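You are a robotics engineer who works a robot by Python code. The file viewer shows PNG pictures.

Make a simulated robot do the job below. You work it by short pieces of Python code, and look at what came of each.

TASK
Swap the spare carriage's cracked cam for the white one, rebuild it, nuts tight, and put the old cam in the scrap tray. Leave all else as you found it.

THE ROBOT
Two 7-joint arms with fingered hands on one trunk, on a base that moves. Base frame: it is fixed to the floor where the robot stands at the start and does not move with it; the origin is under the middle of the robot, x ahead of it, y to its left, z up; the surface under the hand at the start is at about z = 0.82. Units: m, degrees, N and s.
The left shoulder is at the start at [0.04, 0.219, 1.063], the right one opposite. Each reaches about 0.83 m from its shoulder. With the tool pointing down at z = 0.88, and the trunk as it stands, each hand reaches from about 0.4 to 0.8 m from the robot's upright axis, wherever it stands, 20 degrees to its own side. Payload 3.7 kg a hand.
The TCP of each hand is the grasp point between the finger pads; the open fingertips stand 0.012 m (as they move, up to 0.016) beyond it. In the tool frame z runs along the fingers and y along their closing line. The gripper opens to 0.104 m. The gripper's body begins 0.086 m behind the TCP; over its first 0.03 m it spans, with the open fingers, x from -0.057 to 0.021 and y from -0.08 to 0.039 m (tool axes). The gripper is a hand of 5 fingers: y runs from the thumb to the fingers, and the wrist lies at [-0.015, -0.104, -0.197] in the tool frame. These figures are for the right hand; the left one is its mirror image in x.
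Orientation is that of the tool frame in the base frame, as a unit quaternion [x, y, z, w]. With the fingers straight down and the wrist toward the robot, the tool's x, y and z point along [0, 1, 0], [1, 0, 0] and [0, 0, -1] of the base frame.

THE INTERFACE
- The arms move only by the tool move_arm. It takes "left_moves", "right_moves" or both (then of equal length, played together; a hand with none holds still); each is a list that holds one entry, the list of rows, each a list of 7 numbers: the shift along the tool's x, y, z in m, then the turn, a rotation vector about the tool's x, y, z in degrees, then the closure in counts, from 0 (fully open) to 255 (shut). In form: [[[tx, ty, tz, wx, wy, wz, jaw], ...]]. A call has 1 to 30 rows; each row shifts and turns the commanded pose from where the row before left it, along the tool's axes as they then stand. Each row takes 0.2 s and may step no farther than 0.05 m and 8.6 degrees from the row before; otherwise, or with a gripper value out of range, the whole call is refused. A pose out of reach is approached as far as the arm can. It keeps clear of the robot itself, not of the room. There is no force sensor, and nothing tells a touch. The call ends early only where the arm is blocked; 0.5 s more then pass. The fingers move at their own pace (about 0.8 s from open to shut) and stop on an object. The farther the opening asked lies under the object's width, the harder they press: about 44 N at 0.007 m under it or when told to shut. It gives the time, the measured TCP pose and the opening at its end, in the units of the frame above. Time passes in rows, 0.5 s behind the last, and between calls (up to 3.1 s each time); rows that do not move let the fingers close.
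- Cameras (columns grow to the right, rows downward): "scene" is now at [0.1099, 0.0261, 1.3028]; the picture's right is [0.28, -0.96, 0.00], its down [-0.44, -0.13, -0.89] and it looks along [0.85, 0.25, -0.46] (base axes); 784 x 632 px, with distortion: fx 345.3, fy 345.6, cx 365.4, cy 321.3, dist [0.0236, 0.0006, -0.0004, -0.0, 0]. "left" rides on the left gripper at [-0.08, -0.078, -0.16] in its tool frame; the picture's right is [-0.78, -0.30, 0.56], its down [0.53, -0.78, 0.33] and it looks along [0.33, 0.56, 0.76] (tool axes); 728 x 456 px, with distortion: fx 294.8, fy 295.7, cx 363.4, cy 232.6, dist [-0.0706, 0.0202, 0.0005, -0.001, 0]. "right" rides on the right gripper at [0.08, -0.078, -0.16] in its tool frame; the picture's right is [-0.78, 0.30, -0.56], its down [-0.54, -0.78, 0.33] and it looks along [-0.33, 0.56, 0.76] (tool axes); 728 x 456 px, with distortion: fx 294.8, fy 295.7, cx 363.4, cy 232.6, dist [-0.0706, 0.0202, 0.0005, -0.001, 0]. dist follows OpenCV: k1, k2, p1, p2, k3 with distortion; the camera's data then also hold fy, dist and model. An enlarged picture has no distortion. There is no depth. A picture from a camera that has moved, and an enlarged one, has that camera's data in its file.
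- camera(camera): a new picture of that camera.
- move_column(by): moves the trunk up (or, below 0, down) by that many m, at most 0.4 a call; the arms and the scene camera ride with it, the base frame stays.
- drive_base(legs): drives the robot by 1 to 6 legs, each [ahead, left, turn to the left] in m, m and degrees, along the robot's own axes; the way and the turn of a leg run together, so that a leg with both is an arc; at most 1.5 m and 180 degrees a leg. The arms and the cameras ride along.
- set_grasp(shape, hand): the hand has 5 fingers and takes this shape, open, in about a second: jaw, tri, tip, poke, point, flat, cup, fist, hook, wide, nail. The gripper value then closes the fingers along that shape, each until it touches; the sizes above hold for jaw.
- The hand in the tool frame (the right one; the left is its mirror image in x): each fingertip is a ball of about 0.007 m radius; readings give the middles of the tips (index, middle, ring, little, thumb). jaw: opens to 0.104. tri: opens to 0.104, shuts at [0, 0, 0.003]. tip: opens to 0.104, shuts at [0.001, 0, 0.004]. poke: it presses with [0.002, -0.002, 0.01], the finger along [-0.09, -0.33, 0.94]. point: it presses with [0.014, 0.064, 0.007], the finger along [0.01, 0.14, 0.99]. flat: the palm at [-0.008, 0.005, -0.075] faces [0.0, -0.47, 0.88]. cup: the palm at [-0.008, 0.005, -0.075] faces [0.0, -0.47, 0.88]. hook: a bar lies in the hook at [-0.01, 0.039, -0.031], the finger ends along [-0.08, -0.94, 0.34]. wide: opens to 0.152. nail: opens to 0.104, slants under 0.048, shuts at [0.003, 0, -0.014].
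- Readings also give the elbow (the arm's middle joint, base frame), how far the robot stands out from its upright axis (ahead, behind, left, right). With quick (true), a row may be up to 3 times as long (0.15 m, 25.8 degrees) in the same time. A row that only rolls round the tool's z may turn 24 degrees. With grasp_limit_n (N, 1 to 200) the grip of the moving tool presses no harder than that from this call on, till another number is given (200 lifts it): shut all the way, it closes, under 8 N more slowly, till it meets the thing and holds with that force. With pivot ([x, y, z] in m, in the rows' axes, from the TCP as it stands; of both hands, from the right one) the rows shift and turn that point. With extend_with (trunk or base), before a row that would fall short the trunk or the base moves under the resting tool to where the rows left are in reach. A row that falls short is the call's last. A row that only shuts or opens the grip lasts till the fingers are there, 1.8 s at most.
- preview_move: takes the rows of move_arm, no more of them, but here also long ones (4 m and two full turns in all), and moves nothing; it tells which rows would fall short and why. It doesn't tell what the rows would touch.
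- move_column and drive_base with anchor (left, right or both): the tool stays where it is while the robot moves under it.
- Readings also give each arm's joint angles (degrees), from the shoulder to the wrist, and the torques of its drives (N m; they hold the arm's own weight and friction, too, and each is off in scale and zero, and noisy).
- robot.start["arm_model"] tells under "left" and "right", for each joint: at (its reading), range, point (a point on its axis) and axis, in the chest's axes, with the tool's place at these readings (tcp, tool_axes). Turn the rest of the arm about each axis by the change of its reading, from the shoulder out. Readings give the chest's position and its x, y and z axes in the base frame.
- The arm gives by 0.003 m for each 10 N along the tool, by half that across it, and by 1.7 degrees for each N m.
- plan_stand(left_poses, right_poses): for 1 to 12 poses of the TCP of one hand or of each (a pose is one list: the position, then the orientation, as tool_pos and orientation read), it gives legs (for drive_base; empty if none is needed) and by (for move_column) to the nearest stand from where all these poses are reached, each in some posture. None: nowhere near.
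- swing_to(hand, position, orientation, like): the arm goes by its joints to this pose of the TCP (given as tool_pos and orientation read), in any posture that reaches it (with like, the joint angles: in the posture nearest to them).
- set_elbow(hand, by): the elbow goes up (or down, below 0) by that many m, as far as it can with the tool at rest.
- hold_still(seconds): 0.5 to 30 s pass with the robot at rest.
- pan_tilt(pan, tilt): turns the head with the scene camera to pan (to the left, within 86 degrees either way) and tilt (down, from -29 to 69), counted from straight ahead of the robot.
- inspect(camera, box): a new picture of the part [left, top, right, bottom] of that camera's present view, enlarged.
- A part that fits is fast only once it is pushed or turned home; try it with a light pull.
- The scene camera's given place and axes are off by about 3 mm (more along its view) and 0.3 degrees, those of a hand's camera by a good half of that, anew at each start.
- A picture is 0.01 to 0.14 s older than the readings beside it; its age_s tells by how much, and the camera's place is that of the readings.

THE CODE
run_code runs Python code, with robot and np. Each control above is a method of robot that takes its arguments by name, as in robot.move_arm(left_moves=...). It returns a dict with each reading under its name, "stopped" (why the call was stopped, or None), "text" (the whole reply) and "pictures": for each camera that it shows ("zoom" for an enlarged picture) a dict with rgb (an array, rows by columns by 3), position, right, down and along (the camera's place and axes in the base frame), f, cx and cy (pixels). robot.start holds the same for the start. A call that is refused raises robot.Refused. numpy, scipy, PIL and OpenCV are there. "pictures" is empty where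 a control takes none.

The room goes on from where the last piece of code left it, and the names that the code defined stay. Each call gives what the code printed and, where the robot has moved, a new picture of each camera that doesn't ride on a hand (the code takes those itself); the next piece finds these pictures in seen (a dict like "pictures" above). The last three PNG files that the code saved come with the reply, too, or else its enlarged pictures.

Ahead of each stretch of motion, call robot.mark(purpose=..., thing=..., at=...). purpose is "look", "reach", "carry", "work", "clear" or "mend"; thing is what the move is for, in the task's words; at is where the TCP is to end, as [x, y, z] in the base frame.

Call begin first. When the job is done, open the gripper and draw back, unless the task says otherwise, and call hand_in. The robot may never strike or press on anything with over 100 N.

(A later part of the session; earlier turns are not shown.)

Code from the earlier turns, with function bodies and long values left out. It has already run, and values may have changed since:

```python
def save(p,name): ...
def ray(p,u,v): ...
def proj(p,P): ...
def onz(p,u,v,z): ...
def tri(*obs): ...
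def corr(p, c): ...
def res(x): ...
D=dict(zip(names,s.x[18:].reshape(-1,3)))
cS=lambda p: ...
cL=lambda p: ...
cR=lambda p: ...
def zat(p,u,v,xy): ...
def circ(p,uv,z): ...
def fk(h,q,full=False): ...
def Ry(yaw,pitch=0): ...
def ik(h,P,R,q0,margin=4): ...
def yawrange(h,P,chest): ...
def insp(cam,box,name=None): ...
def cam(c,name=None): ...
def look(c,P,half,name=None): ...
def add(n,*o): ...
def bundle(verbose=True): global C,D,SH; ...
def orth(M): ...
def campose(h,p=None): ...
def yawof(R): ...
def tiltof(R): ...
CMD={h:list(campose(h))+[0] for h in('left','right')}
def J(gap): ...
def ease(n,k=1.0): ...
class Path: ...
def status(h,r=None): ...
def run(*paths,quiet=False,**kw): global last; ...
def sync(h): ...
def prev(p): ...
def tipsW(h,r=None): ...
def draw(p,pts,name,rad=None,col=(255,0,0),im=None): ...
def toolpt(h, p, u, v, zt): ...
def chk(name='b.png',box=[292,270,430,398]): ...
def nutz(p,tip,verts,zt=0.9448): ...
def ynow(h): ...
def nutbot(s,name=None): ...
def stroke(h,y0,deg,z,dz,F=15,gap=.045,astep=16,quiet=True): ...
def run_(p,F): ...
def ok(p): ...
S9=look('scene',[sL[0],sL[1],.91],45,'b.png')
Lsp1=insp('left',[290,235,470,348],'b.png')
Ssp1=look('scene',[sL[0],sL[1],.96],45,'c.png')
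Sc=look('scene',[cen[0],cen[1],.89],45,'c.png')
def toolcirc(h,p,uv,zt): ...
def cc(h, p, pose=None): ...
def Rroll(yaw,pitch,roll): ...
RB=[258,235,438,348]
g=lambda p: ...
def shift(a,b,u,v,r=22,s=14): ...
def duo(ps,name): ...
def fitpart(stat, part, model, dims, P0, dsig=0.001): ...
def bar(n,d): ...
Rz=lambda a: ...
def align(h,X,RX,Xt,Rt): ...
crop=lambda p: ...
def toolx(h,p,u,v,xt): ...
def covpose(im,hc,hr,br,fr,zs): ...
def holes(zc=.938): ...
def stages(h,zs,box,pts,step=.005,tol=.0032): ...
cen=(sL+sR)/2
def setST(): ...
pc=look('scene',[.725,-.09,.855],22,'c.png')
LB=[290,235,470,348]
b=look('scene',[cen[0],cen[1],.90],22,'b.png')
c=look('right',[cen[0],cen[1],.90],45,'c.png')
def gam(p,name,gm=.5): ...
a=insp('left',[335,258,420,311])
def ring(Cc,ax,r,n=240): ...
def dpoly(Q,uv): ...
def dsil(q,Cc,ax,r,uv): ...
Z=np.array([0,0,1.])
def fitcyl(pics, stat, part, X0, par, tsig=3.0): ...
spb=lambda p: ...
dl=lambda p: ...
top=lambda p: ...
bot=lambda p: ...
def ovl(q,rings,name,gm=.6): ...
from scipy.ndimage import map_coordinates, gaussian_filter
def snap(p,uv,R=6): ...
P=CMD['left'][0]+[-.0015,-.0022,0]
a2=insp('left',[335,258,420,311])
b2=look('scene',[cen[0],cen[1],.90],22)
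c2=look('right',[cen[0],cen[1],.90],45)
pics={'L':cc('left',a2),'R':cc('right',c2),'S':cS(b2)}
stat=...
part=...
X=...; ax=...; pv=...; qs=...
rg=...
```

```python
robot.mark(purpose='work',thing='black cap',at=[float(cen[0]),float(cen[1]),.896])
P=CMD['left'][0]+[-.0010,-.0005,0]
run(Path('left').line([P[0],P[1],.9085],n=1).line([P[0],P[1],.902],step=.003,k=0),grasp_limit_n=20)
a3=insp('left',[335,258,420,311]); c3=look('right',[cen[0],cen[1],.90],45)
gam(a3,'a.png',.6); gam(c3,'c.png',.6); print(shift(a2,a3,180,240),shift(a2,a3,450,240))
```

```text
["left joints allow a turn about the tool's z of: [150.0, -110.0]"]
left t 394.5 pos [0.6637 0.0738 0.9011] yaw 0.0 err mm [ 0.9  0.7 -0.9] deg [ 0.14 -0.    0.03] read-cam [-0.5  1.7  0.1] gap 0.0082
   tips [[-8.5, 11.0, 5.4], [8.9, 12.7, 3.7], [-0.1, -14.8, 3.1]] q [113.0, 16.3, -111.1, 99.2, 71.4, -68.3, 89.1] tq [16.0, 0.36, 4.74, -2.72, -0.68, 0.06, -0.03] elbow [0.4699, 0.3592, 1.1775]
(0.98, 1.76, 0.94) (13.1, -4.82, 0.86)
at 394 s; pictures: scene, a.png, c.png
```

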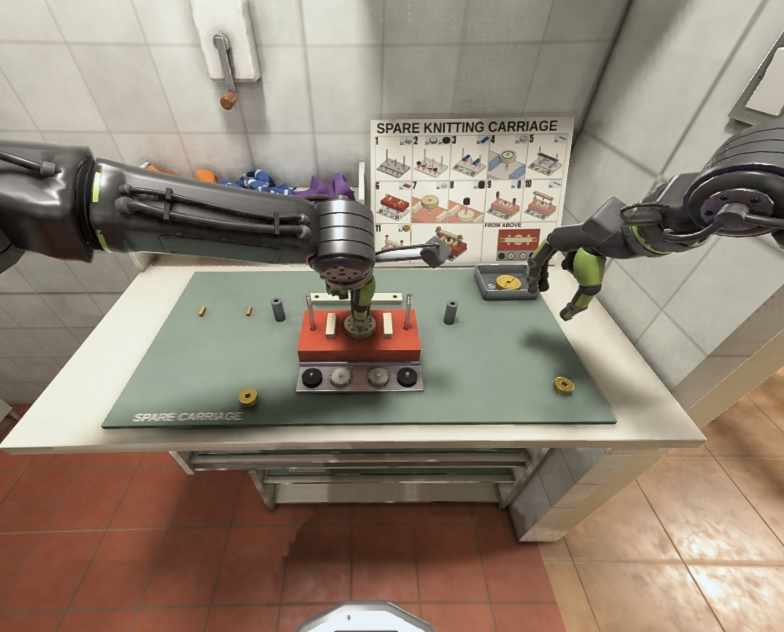

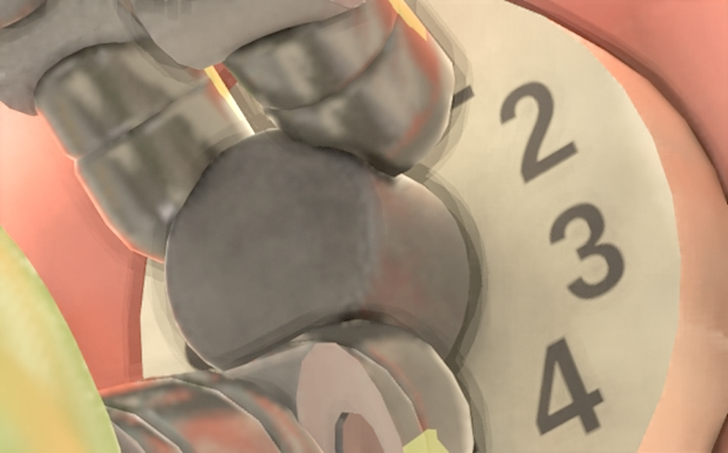

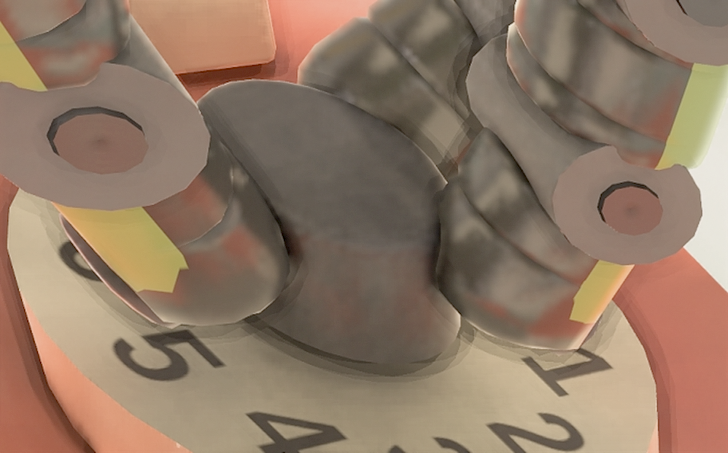

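```python
P=CMD['left'][0]
run(Path('left').line([P[0],P[1],.8935],step=.003,k=0).wait(1),grasp_limit_n=25)
a4=insp('left',[335,258,420,311]); c4=look('right',[cen[0],cen[1],.90],45)
gam(a4,'a.png',.6); gam(c4,'c.png',.6); print(shift(a3,a4,180,240),shift(c3,c4,260,90),shift(c3,c4,290,425))
```

```text
["left joints allow a turn about the tool's z of: [150.0, -110.0]"]
left t 395.7 pos [0.6606 0.0724 0.8948] yaw 0.1 err mm [-2.2 -0.7  1.3] deg [ 0.15 -0.24  0.06] read-cam [3.3 2.7 0.7] gap 0.0072
   tips [[-11.6, 7.0, 3.3], [11.8, 10.8, 3.1], [-3.4, -11.1, 2.5]] q [112.2, 16.1, -111.4, 99.1, 70.3, -68.0, 89.7] tq [13.42, -0.35, 3.29, -3.33, -0.59, 0.32, -0.04] elbow [0.4729, 0.3586, 1.1719]
(10.9, -8.0, 0.71) (6.81, 11.76, 0.48) (9.2, 3.27, 0.89)
at 396 s; pictures: scene, a.png, c.png
```

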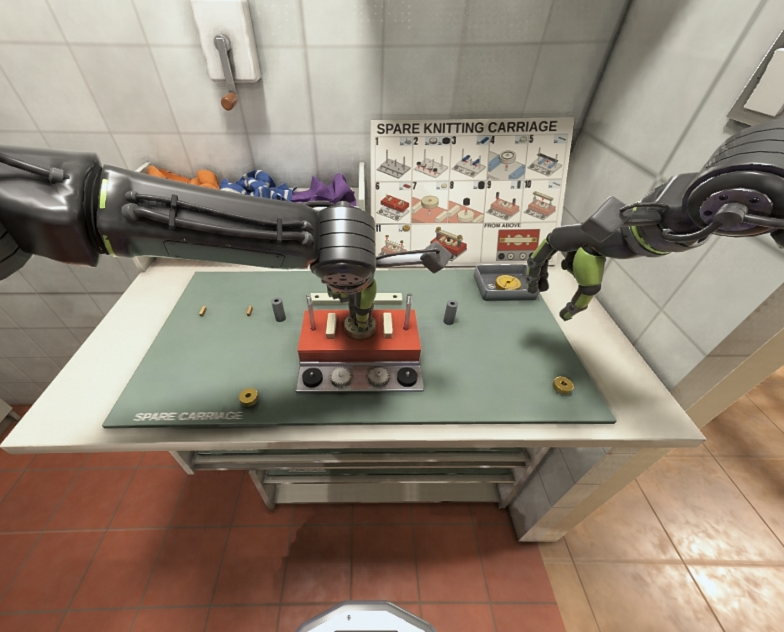

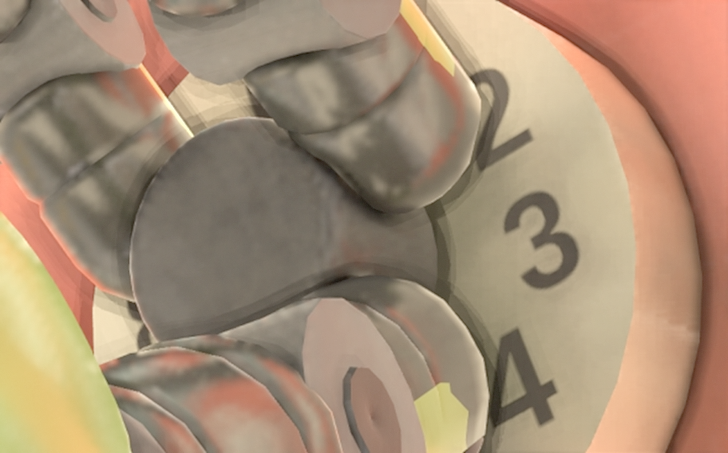

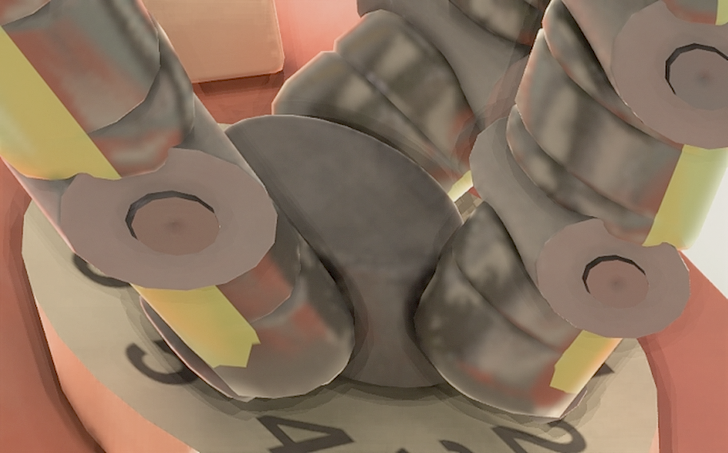

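```python
b4=look('scene',[cen[0],cen[1],.90],22,'b.png')
pics={'L':cc('left',a4),'R':cc('right',c4)}
stat=[('L','rim',dl,snap(a4,[(505,6),(560,48),(600,105),(625,170),(635,270),(625,355),(597,435),(94,330)],8)),
('R','rim',dl,snap(c4,[(22,245),(28,205),(38,305),(75,365),(120,412),(170,447),(659,410),(655,370),(642,340)],8))]
part=[('L','rim',top,snap(a4,[(131,260),(138,205),(165,162),(205,130),(245,118),(145,320)],4)),('L','rim',bot,snap(a4,[(437,255),(434,225)],4)),
('R','rim',bot,snap(c4,[(355,380),(395,387),(425,385)],4)),('R','rim',top,snap(c4,[(235,121),(280,114),(340,124),(400,154),(445,195)],4))]
X,ax,pv,qs=fitcyl(pics,stat,part,[cen[0],cen[1],.884],{'zd':(.883,.0001),'rs':(.00408,.0001),'dx':(.0,.0004),'dy':(0,.0004),'rd':(.026,.0001),'h':(.0148,.0003),'r':(.0097,.0001)},tsig=1)
print((X-cen)*1000)
rg=[(X,ax,pv['r']),(X+ax*pv['h'],ax,pv['r']),(dl(pv)[0],Z,pv['rd'])]
for k,n in zip('LR','ac'): ovl(qs[k],rg,n+'.png')
```

```text
chi2 82.8 dof 30 max 6.1 X [0.6644 0.0762 0.8844] +- [0.45 0.46 0.43] lean deg [-0.81  1.05] +- [0.85 0.8 ] {'zd': np.float64(882.99), 'rs': np.float64(4.08), 'dx': np.float64(-0.21), 'dy': np.float64(0.12), 'rd': np.float64(25.97), 'h': np.float64(14.62), 'r': np.float64(9.65)} cams [-0.3  0.2  1.6  3.2 -2.   0.5]
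[  0.1511   0.4031 -60.1061]
at 396 s; pictures: b.png, a.png, c.png
```

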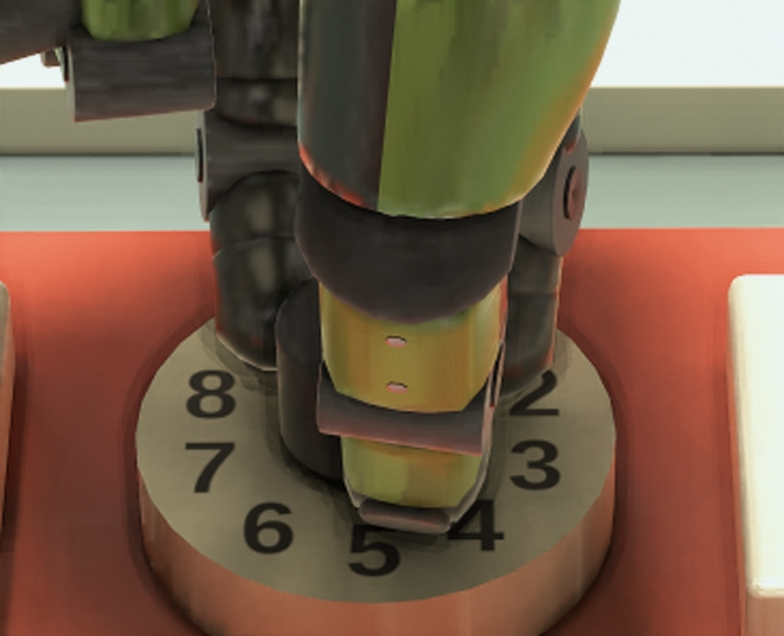

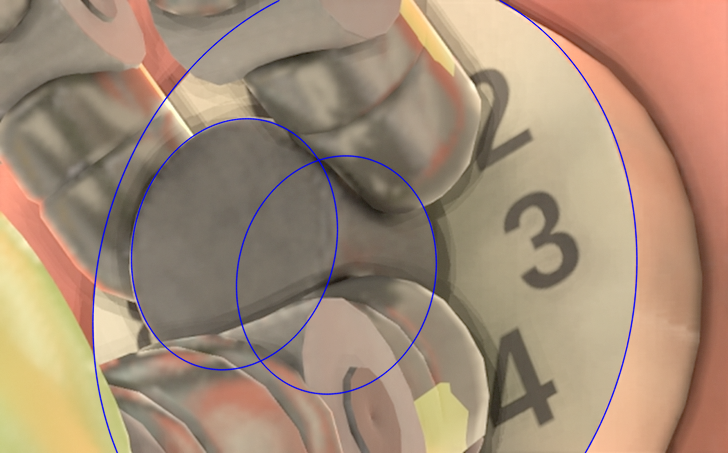

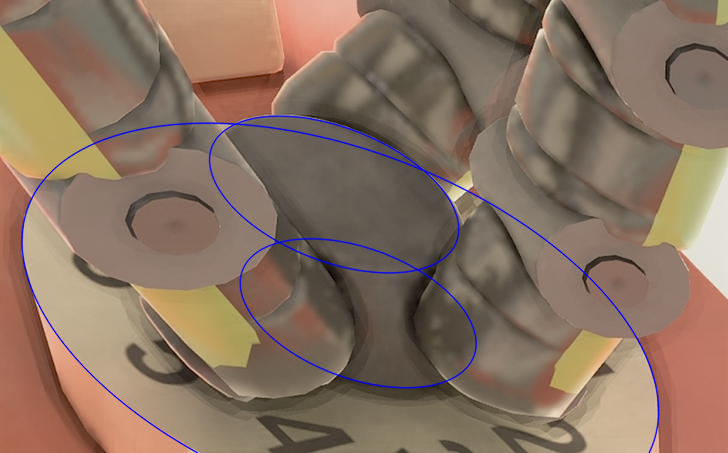

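```python
robot.mark(purpose='work',thing='black cap',at=[.6722,.0758,.903])
P=CMD['left'][0]
p=Path('left').line([P[0]+.0005,P[1]+.001,.8965],j=J(.032),n=1).wait(1).line([.665,.0755,.9155],step=.012,k=.3).line([.6722,.0758,.9155],j=255,n=1).grip(255)
run(p,grasp_limit_n=30)
a5=insp('left',LB); c5=look('right',[cen[0],cen[1],.90],45); b5=look('scene',[cen[0],cen[1],.90],22)
gam(a5,'a.png',.6); gam(c5,'c.png',.6); gam(b5,'b.png',.6)
```

```text
["left joints allow a turn about the tool's z of: [140.0, -100.0]"]
left t 397.4 pos [0.6711 0.0762 0.9139] yaw 0.0 err mm [-1.1  0.4 -1.6] deg [0.17 0.11 0.  ] read-cam [1.1 2.  0.2] gap 0.0165
   tips [[-9.1, 17.2, 4.0], [9.3, 14.2, 4.2], [-0.1, -14.1, 3.6]] q [113.3, 16.8, -109.8, 97.1, 72.9, -68.8, 85.9] tq [17.0, 0.83, 4.89, -2.95, -0.66, 0.05, -0.03] elbow [0.4699, 0.3636, 1.1778]
at 398 s; pictures: scene, a.png, c.png, b.png
```

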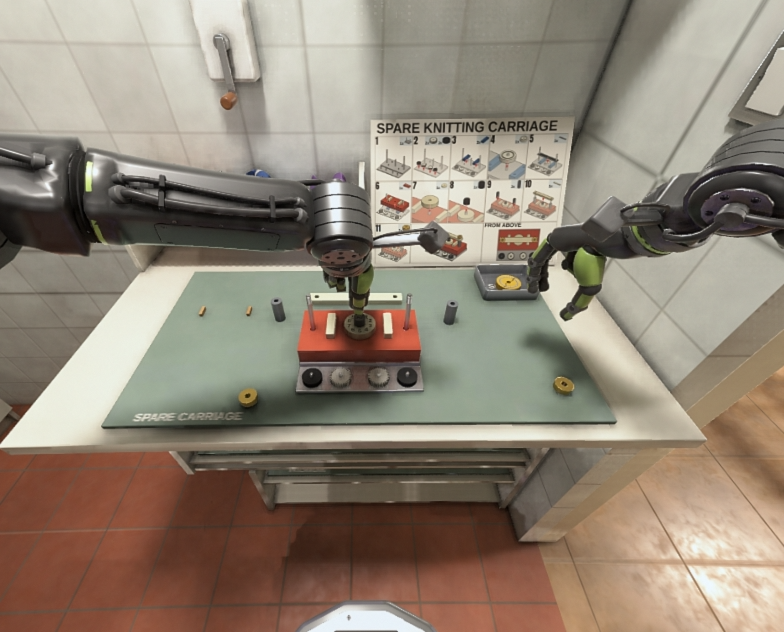

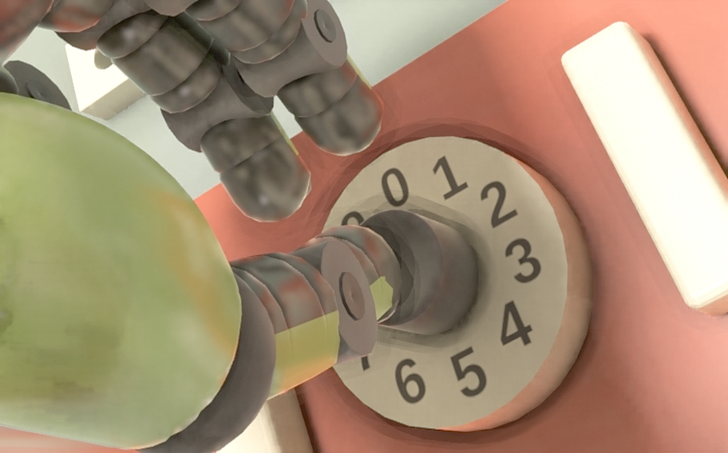

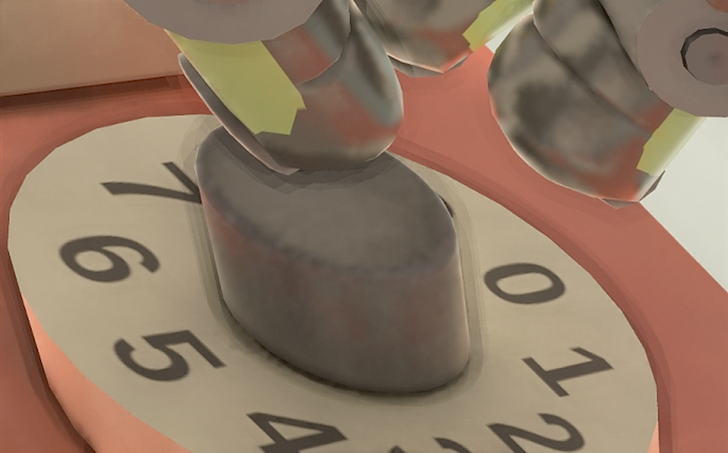

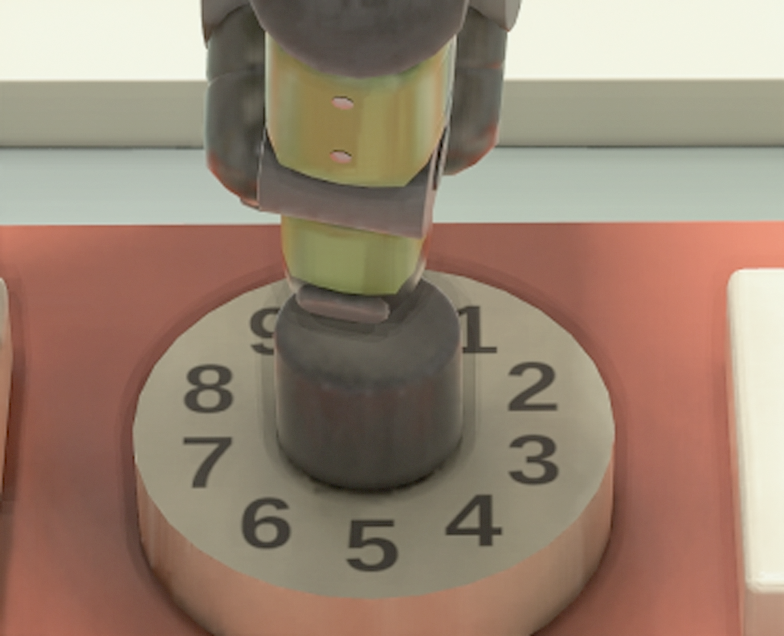

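```python
P=CMD['left'][0]
run(Path('left').line([P[0],P[1]-.0015,.9115],n=1).line([P[0],P[1]-.0015,.9025],step=.003,k=0).wait(1),grasp_limit_n=30)
c6=look('right',[cen[0],cen[1],.90],45); b6=look('scene',[cen[0],cen[1],.90],22)
gam(c6,'c.png',.6); gam(b6,'b.png',.6); print('cap',shift(c5,c6,390,375),shift(c5,c6,445,350),'dial',shift(c5,c6,290,425),shift(c5,c6,165,355))
```

```text
["left joints allow a turn about the tool's z of: [140.0, -110.0]"]
left t 399.4 pos [0.6697 0.0731 0.9081] yaw -0.1 err mm [-2.5 -1.2  5.6] deg [-0.22 -0.09 -0.11] read-cam [1.4 1.5 1.6] gap 0.0
   tips [[-6.6, 4.4, 3.4], [10.1, 0.8, 2.6], [0.6, -0.4, 0.8]] q [112.4, 16.5, -109.9, 97.0, 71.8, -68.4, 86.6] tq [11.13, 0.89, 1.01, -3.33, -0.72, -0.25, -0.09] elbow [0.4702, 0.3593, 1.1752]
cap (14.0, -6.0, 0.97) (14.0, -6.0, 0.99) dial (14.0, -7.0, 0.98) (14.0, -6.0, 0.95)
at 399 s; pictures: scene, c.png, b.png
```

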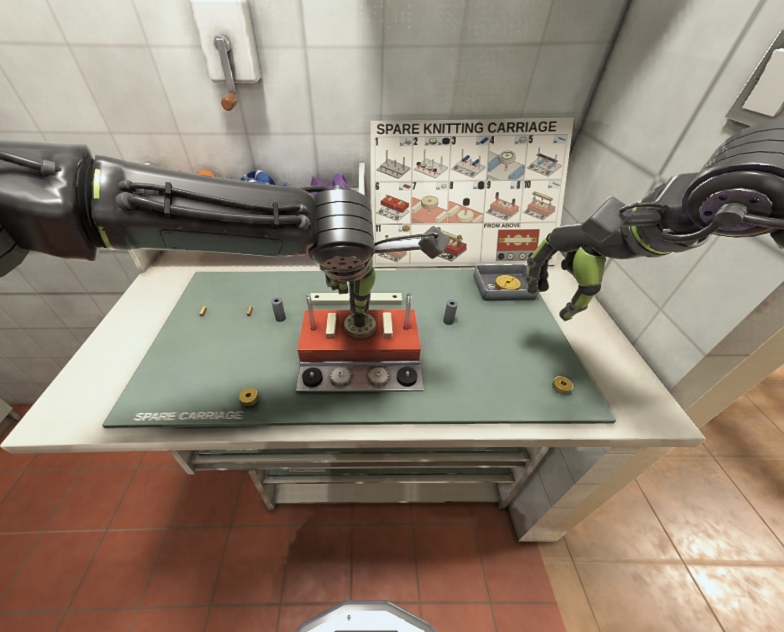

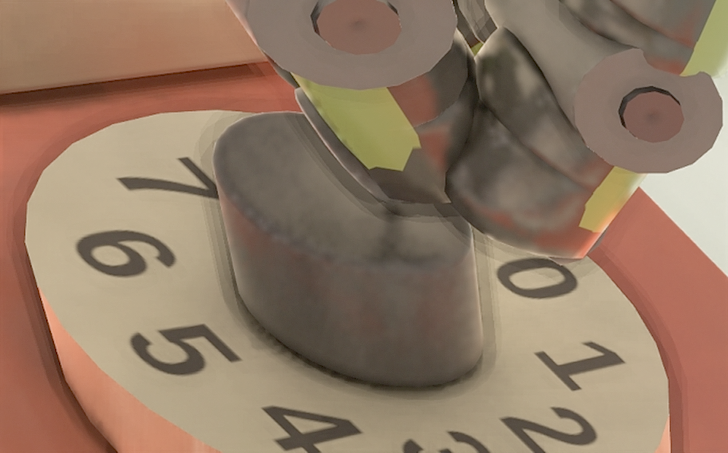

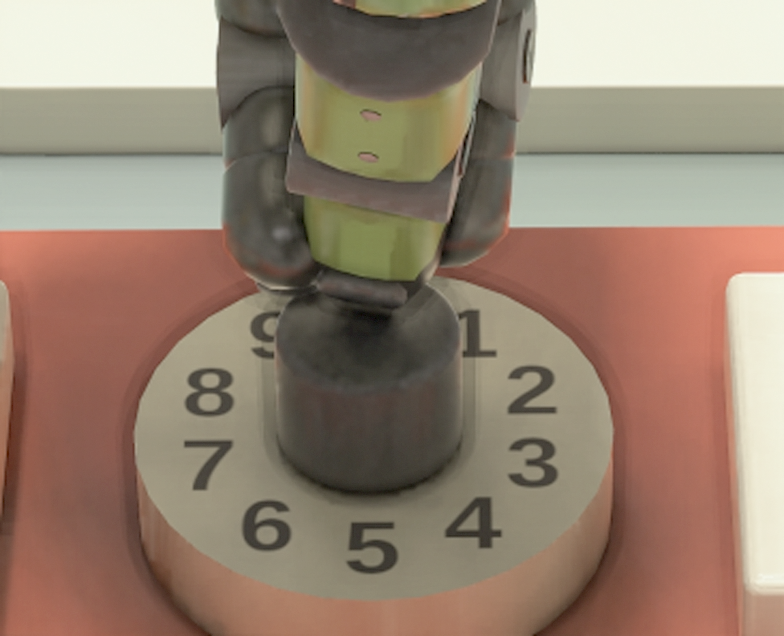

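```python
print('cap',shift(c5,c6,390,375,s=22),shift(c5,c6,445,350,s=22),'dial',shift(c5,c6,290,425,r=14,s=14),shift(c5,c6,165,355,s=22),shift(c5,c6,570,375,s=22))
pics={'S':cS(b5),'R':cc('right',c5),'L':cc('left',a5)}
stat=[('S','rim',dl,snap(b5,[(134,433),(160,361),(230,301),(175,526),(270,583),(372,599),(480,582),(570,528),(614,433),(586,356),(520,301)])),
('R','rim',dl,snap(c5,[(9,240),(16,195),(45,155),(100,126),(170,115),(24,298),(61,358),(106,405),(160,446),(659,405),(655,365),(635,315),(590,255),(520,197)],8)),
('L','rim',dl,snap(a5,[(335,195),(380,152),(445,136),(510,160),(555,215),(568,280),(555,350),(510,405),(440,429),(370,410)],6))]
part=[('S','rim',bot,snap(b5,[(290,462),(325,484),(370,491),(415,483),(450,460)],4)),('S','sil',bot,snap(b5,[(276,360),(277,410),(461,350),(461,410)],4)),
('R','rim',bot,snap(c5,[(240,326),(290,364),(345,386),(400,393),(445,385)],4)),('R','rim',top,snap(c5,[(200,150),(410,168),(440,198)],4)),('R','sil',bot,snap(c5,[(203,220),(216,280),(461,270),(467,330)],4)),
('L','rim',bot,snap(a5,[(476,280),(465,310),(440,332),(470,250)],4)),('L','rim',top,snap(a5,[(375,216),(398,210)],4))]
X,ax,pv,qs=fitcyl(pics,stat,part,[cen[0],cen[1],.884],{'zd':(.883,.00005),'rs':(.00408,.0001),'dx':(.0,.0004),'dy':(0,.0004),'rd':(.026,.0001),'h':(.0148,.0005),'r':(.0097,.0003)},tsig=1)
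rg=[(X,ax,pv['r']),(X+ax*pv['h'],ax,pv['r']),(dl(pv)[0],Z,pv['rd'])]
for k,n in zip('SR','ac'): ovl(qs[k],rg,n+'.png')
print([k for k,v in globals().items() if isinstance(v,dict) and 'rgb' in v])
print({k:np.round(v,4) for k,v in D.items()})
```

```text
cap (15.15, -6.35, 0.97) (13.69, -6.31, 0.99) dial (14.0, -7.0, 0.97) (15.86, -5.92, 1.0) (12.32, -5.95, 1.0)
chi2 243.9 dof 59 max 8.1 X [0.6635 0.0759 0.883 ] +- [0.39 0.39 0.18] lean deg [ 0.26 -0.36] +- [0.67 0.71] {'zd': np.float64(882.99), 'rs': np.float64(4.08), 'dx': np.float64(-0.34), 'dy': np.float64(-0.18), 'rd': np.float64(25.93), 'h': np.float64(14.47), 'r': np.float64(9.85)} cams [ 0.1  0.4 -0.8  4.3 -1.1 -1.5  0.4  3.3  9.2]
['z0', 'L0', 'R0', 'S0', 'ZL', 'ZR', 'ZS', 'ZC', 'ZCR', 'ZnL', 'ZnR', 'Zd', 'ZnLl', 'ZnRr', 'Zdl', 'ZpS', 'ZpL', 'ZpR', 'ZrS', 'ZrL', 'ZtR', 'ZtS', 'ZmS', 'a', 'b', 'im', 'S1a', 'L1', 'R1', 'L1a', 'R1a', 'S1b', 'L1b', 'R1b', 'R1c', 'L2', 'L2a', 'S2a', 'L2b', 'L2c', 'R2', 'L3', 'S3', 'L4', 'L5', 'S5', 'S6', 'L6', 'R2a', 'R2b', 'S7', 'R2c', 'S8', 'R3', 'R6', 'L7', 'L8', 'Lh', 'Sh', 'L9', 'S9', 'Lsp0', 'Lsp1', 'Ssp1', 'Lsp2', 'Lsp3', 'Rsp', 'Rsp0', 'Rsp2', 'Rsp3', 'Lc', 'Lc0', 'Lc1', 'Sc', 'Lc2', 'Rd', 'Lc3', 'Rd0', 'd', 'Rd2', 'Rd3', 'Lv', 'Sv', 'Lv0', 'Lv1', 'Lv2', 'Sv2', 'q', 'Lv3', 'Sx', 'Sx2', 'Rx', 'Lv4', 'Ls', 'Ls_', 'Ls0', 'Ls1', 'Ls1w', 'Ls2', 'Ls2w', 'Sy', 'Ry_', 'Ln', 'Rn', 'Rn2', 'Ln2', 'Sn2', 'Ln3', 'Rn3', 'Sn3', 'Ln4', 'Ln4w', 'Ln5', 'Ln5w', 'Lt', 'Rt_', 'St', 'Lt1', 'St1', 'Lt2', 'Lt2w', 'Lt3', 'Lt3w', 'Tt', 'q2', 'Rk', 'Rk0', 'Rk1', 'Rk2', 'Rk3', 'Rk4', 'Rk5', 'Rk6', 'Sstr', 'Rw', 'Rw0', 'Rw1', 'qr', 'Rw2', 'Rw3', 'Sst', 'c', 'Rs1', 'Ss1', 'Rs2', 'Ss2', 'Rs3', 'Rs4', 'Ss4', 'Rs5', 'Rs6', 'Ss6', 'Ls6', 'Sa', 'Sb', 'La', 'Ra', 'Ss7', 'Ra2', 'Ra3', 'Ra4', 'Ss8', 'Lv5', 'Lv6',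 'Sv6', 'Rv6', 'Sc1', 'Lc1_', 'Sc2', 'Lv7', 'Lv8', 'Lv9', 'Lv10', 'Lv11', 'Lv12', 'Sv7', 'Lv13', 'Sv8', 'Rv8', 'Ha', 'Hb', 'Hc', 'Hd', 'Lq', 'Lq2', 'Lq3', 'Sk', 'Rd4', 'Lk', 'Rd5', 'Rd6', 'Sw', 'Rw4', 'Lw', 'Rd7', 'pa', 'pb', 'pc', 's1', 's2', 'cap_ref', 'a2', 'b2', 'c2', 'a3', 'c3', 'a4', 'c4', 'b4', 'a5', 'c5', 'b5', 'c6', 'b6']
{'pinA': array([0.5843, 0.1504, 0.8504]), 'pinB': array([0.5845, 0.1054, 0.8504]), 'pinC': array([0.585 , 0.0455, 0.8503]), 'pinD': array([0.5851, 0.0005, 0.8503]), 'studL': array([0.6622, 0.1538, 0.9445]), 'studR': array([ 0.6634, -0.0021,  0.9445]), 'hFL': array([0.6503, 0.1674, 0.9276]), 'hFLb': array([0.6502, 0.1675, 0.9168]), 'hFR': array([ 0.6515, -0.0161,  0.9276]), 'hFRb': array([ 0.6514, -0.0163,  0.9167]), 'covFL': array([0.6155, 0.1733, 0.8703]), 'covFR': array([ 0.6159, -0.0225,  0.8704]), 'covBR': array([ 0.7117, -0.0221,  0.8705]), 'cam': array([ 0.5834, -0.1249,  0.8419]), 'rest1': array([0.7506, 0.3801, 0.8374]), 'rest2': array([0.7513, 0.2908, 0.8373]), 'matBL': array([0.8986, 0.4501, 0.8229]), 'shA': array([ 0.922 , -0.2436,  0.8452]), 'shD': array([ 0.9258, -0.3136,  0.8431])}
at 399 s; pictures: a.png, c.png
```

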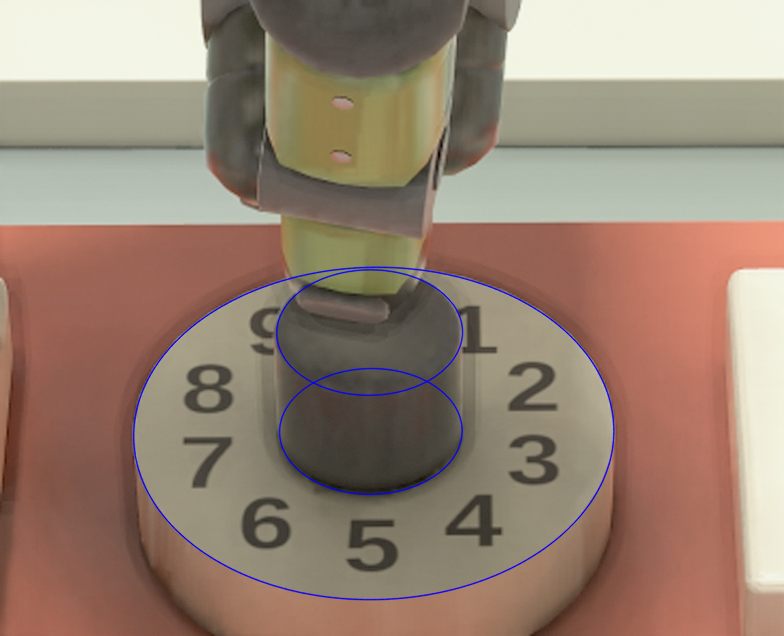

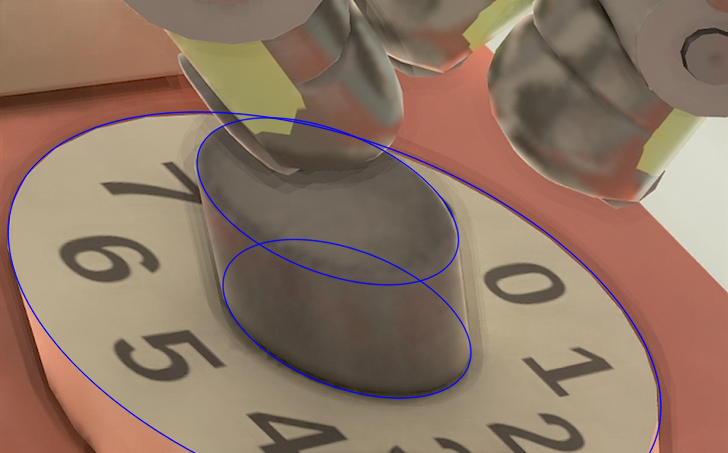

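```python
for n,k in (('a.png',S9),('b.png',Ssp1),('c.png',Sc)): gam(k,n,.6); print(k['f'],k['position'])
```

```text
3013.6 [0.2465 0.0687 1.2788]
3013.6 [0.2463 0.0687 1.2789]
3008.0 [0.2468 0.0681 1.2783]
at 399 s; pictures: a.png, b.png, c.png
```

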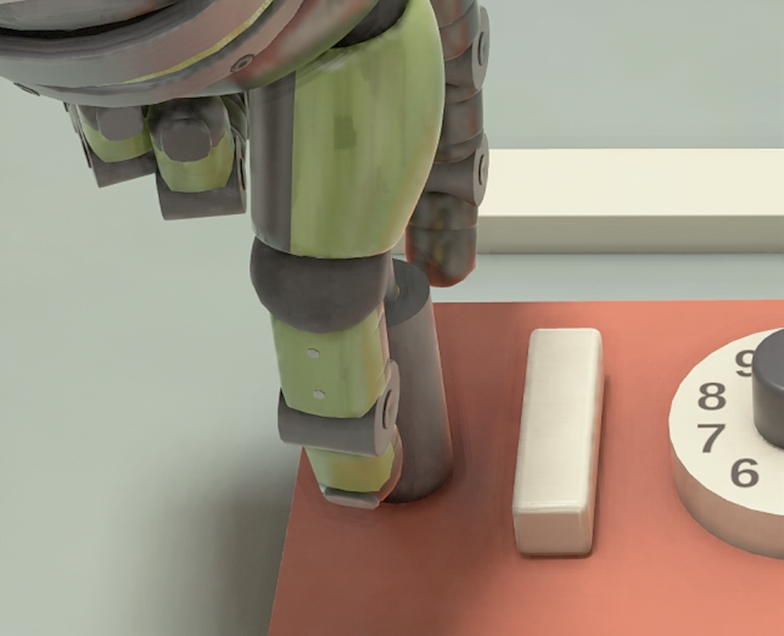

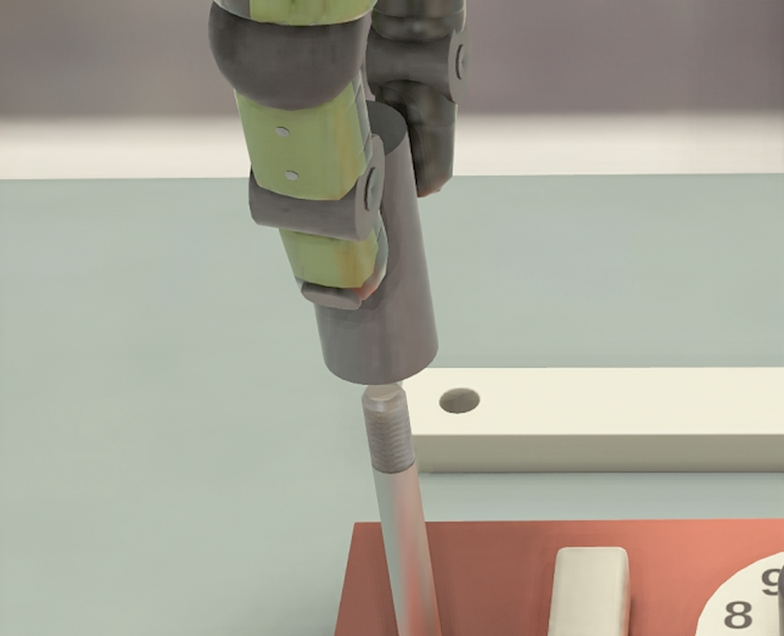

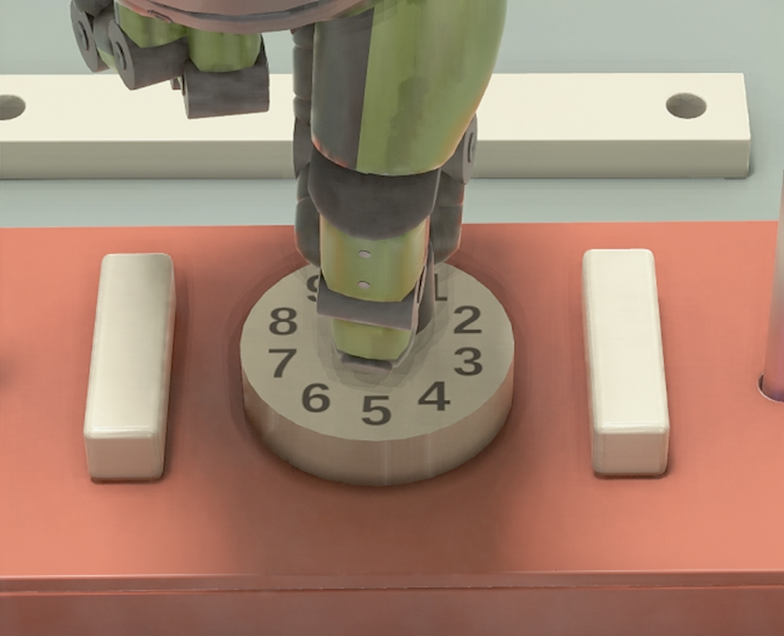

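```python
robot.mark(purpose='work',thing='black cap',at=[.6645,.0745,.8975])
P=CMD['left'][0]
p=Path('left').line([P[0],P[1],.9145],step=.007,k=0).line([.6655,.075,.9155],j=J(.036),n=1).grip(J(.036)).line([.6645,.0752,.8985],step=.009,k=.3)
run(p,grasp_limit_n=3,quiet=True)
run(Path('left').grip(255).wait(3),grasp_limit_n=3)
c7=look('right',[cen[0],cen[1],.90],45); gam(c7,'c.png',.6); a7=insp('left',[335,258,420,311]); gam(a7,'a.png',.6)
```

```text
["left joints allow a turn about the tool's z of: [150.0, -110.0]"]
["left joints allow a turn about the tool's z of: [150.0, -110.0]"]
left t 402.9 pos [0.6636 0.0762 0.8984] yaw 0.1 err mm [-0.9  1.  -0.1] deg [0.18 0.25 0.06] read-cam [1.8 1.5 0.2] gap 0.0094
   tips [[-10.2, 11.4, 4.7], [8.0, 10.5, 3.8], [0.1, -17.0, 3.2]] q [112.2, 16.7, -111.0, 99.0, 70.9, -68.3, 88.7] tq [16.19, 0.5, 4.83, -2.76, -0.44, -0.04, -0.1] elbow [0.4702, 0.3618, 1.1743]
at 403 s; pictures: scene, c.png, a.png
```

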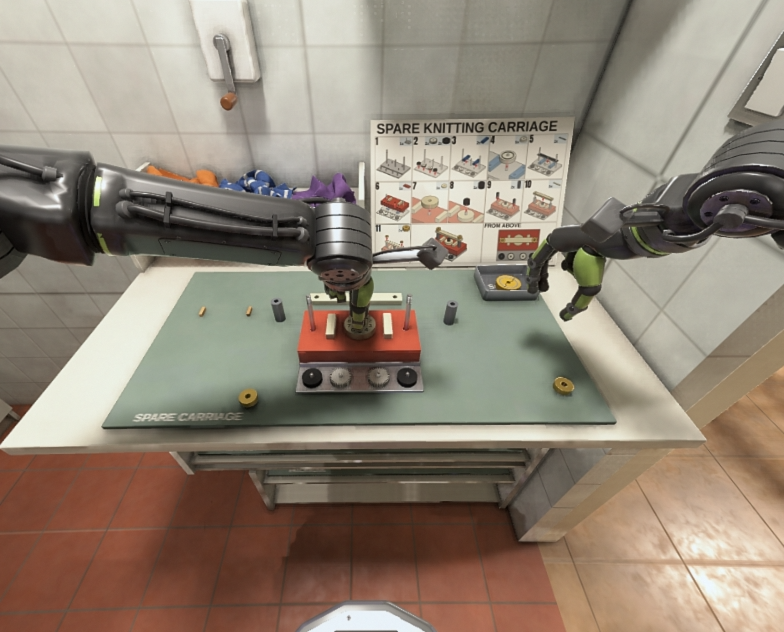

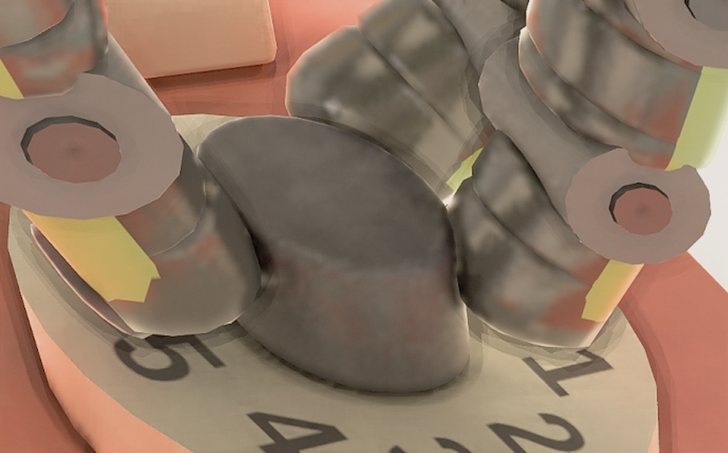

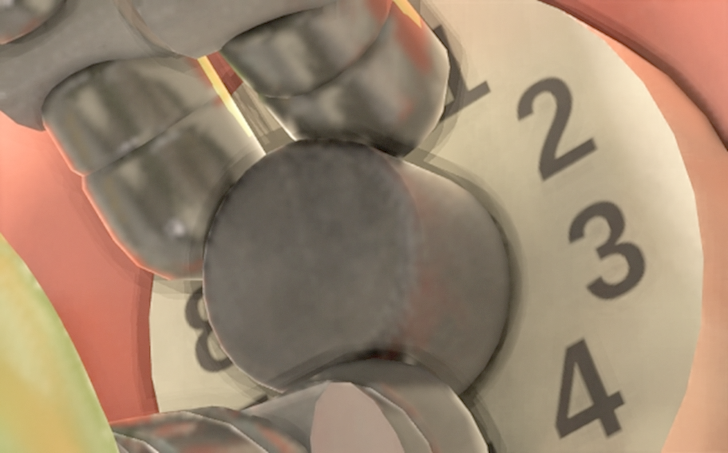

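```python
run(Path('left').by([0,0,.003],step=.0015,k=0),grasp_limit_n=3)
c8=look('right',[cen[0],cen[1],.90],45); gam(c8,'c.png',.6)
print('cap',shift(c7,c8,390,378,s=25),shift(c7,c8,310,360,s=25),'dial',shift(c7,c8,290,420,r=12,s=14),shift(c7,c8,555,425,r=12,s=14),'finger',shift(c7,c8,640,208,s=40))
```

```text
["left joints allow a turn about the tool's z of: [150.0, -110.0]"]
left t 403.6 pos [0.6643 0.0778 0.8995] yaw 0.1 err mm [-0.2  2.6 -2. ] deg [0.22 0.3  0.06] read-cam [ 0.6 -0.5  0.1] gap 0.0095
   tips [[-10.2, 11.4, 4.7], [8.0, 10.5, 3.8], [0.5, -17.0, 4.3]] q [112.3, 16.8, -110.9, 99.0, 71.1, -68.4, 88.5] tq [17.84, 1.22, 5.72, -2.92, -0.7, -0.11, -0.06] elbow [0.4733, 0.3628, 1.174]
cap (-0.65, -1.02, 0.97) (0.27, -0.14, 0.98) dial (-1.96, -1.03, 0.99) (-2.0, -1.07, 1.0) finger (-3.64, -10.03, 0.98)
at 404 s; pictures: scene, c.png
```

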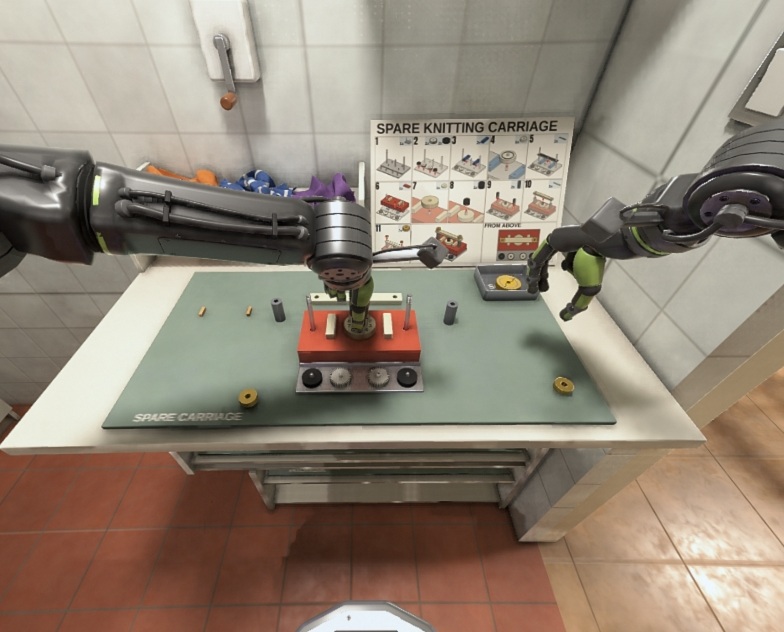

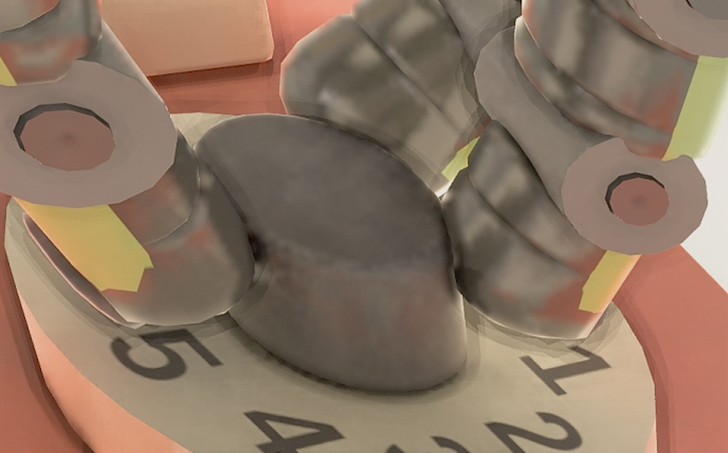

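```python
pd=look('scene',[.733,.228,.855],22,'a.png'); pe=look('right',[.723,-.091,.855],60,'b.png')
for n,k in (('c.png',Lsp1),): gam(k,n,.7)
```

```text
at 404 s; pictures: a.png, b.png, c.png
```

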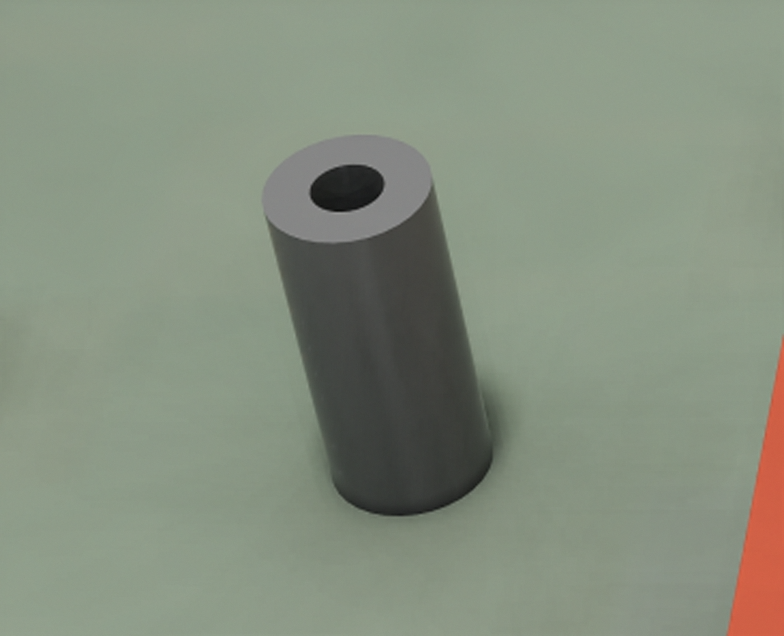

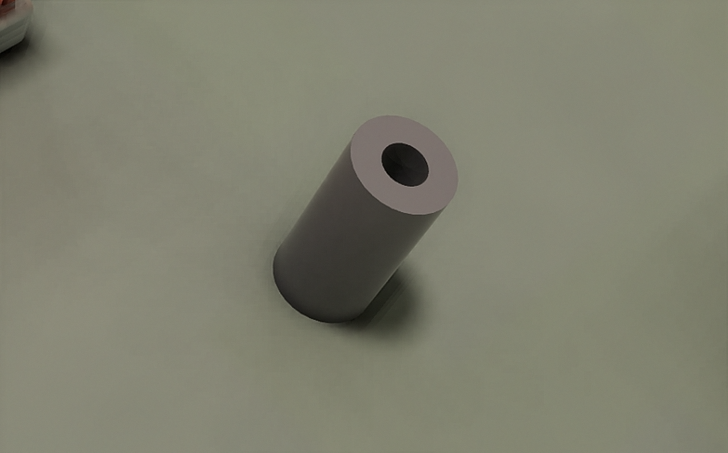

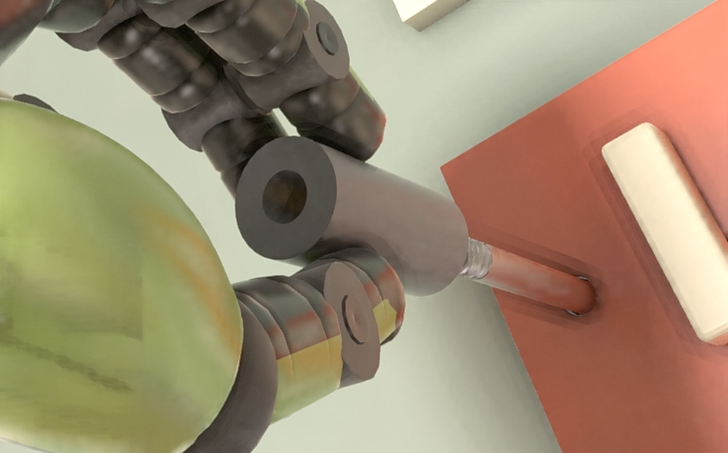

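```python
spLc,dl_=circ(cS(pd),snap(pd,[(263,200),(285,160),(350,135),(410,145),(432,178),(410,217),(340,242),(285,232)],4),.8763); print(spLc,dl_, circ(cS(pd),[(335,490),(360,509),(400,515),(460,497),(490,468)],.8303))
spRc,ds=circ(cS(pc),[(335,185),(360,150),(408,139),(470,155),(508,203),(490,236),(437,250),(370,233)],.8758)
spRc=np.array([.7228,-.091])
robot.mark(purpose='reach',thing='spacers',at=[float(spLc[0]),float(spLc[1]),.865])
P=CMD['left'][0]
pl=Path('left').line([P[0],P[1],.8995],j=J(.036),n=1).wait(1).line([P[0],P[1],.935],step=.02,k=.3).arc([spLc[0]+.001,spLc[1],.899],Ry(-10),j=J(.042),up0=.075,up1=.11,step=.03)
pr=Path('right').wait(7).arc([spRc[0]+.001,spRc[1],.899],Ry(5),j=J(.042),up1=.06,step=.022)
print([np.round(q[0],3) for q in pl.p],len(pl.p),len(pr.p)); ok(pl); ok(pr)
run(pl,pr,grasp_limit_n=10)
a=insp('left',LB,'a.png'); b=insp('right',RB,'b.png'); c=look('scene',[cen[0],cen[1],.89],30,'c.png')
```

```text
[0.7316 0.2277] 0.01987324952886173 (array([0.7339, 0.2285]), np.float64(0.020479243463906577))
[array([0.664, 0.075, 0.902]), array([0.664, 0.075, 0.9  ]), array([0.664, 0.075, 0.9  ]), array([0.664, 0.075, 0.91 ]), array([0.664, 0.075, 0.924]), array([0.664, 0.075, 0.935]), array([0.666, 0.078, 0.952]), array([0.671, 0.089, 0.969]), array([0.68 , 0.109, 0.982]), array([0.691, 0.135, 0.987]), array([0.703, 0.162, 0.985]), array([0.714, 0.187, 0.974]), array([0.724, 0.208, 0.958]), array([0.729, 0.221, 0.937]), array([0.732, 0.226, 0.916]), array([0.733, 0.228, 0.899])] 16 18
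["left joints allow a turn about the tool's z of: [100.0, -120.0]", "right joints allow a turn about the tool's z of: [120.0, -30.0]"]
left t 408.1 pos [0.7325 0.2296 0.8978] yaw -9.5 err mm [-0.1  1.8 -1.2] deg [0.   0.46 0.5 ] read-cam [ 2.3 -0.8  0.9] gap 0.0419
   tips [[-8.3, 28.7, 3.8], [7.2, 28.4, 4.2], [-0.1, -29.6, 3.9]] q [108.4, 38.4, -110.3, 92.0, 76.0, -55.0, 51.4] tq [16.47, -1.81, 5.76, -2.69, -0.49, 0.41, -0.02] elbow [0.4319, 0.4721, 1.1378]
right t 408.1 pos [ 0.724  -0.0921  0.8988] yaw 4.7 err mm [ 0.2 -1.1 -0.2] deg [-0.15  0.07 -0.25] read-cam [ 0.4  0.4 -0.5] gap 0.043
   tips [[8.7, 29.0, 4.2], [-9.3, 28.2, 2.8], [-0.3, -29.0, 2.5]] q [109.5, 38.8, -111.0, 95.5, -107.5, 58.1, -120.4] tq [10.8, 0.57, 10.09, -0.53, -0.66, -0.37, 0.1] elbow [0.4279, -0.3348, 1.1406]
at 408 s; pictures: scene, a.png, b.png, c.png
```

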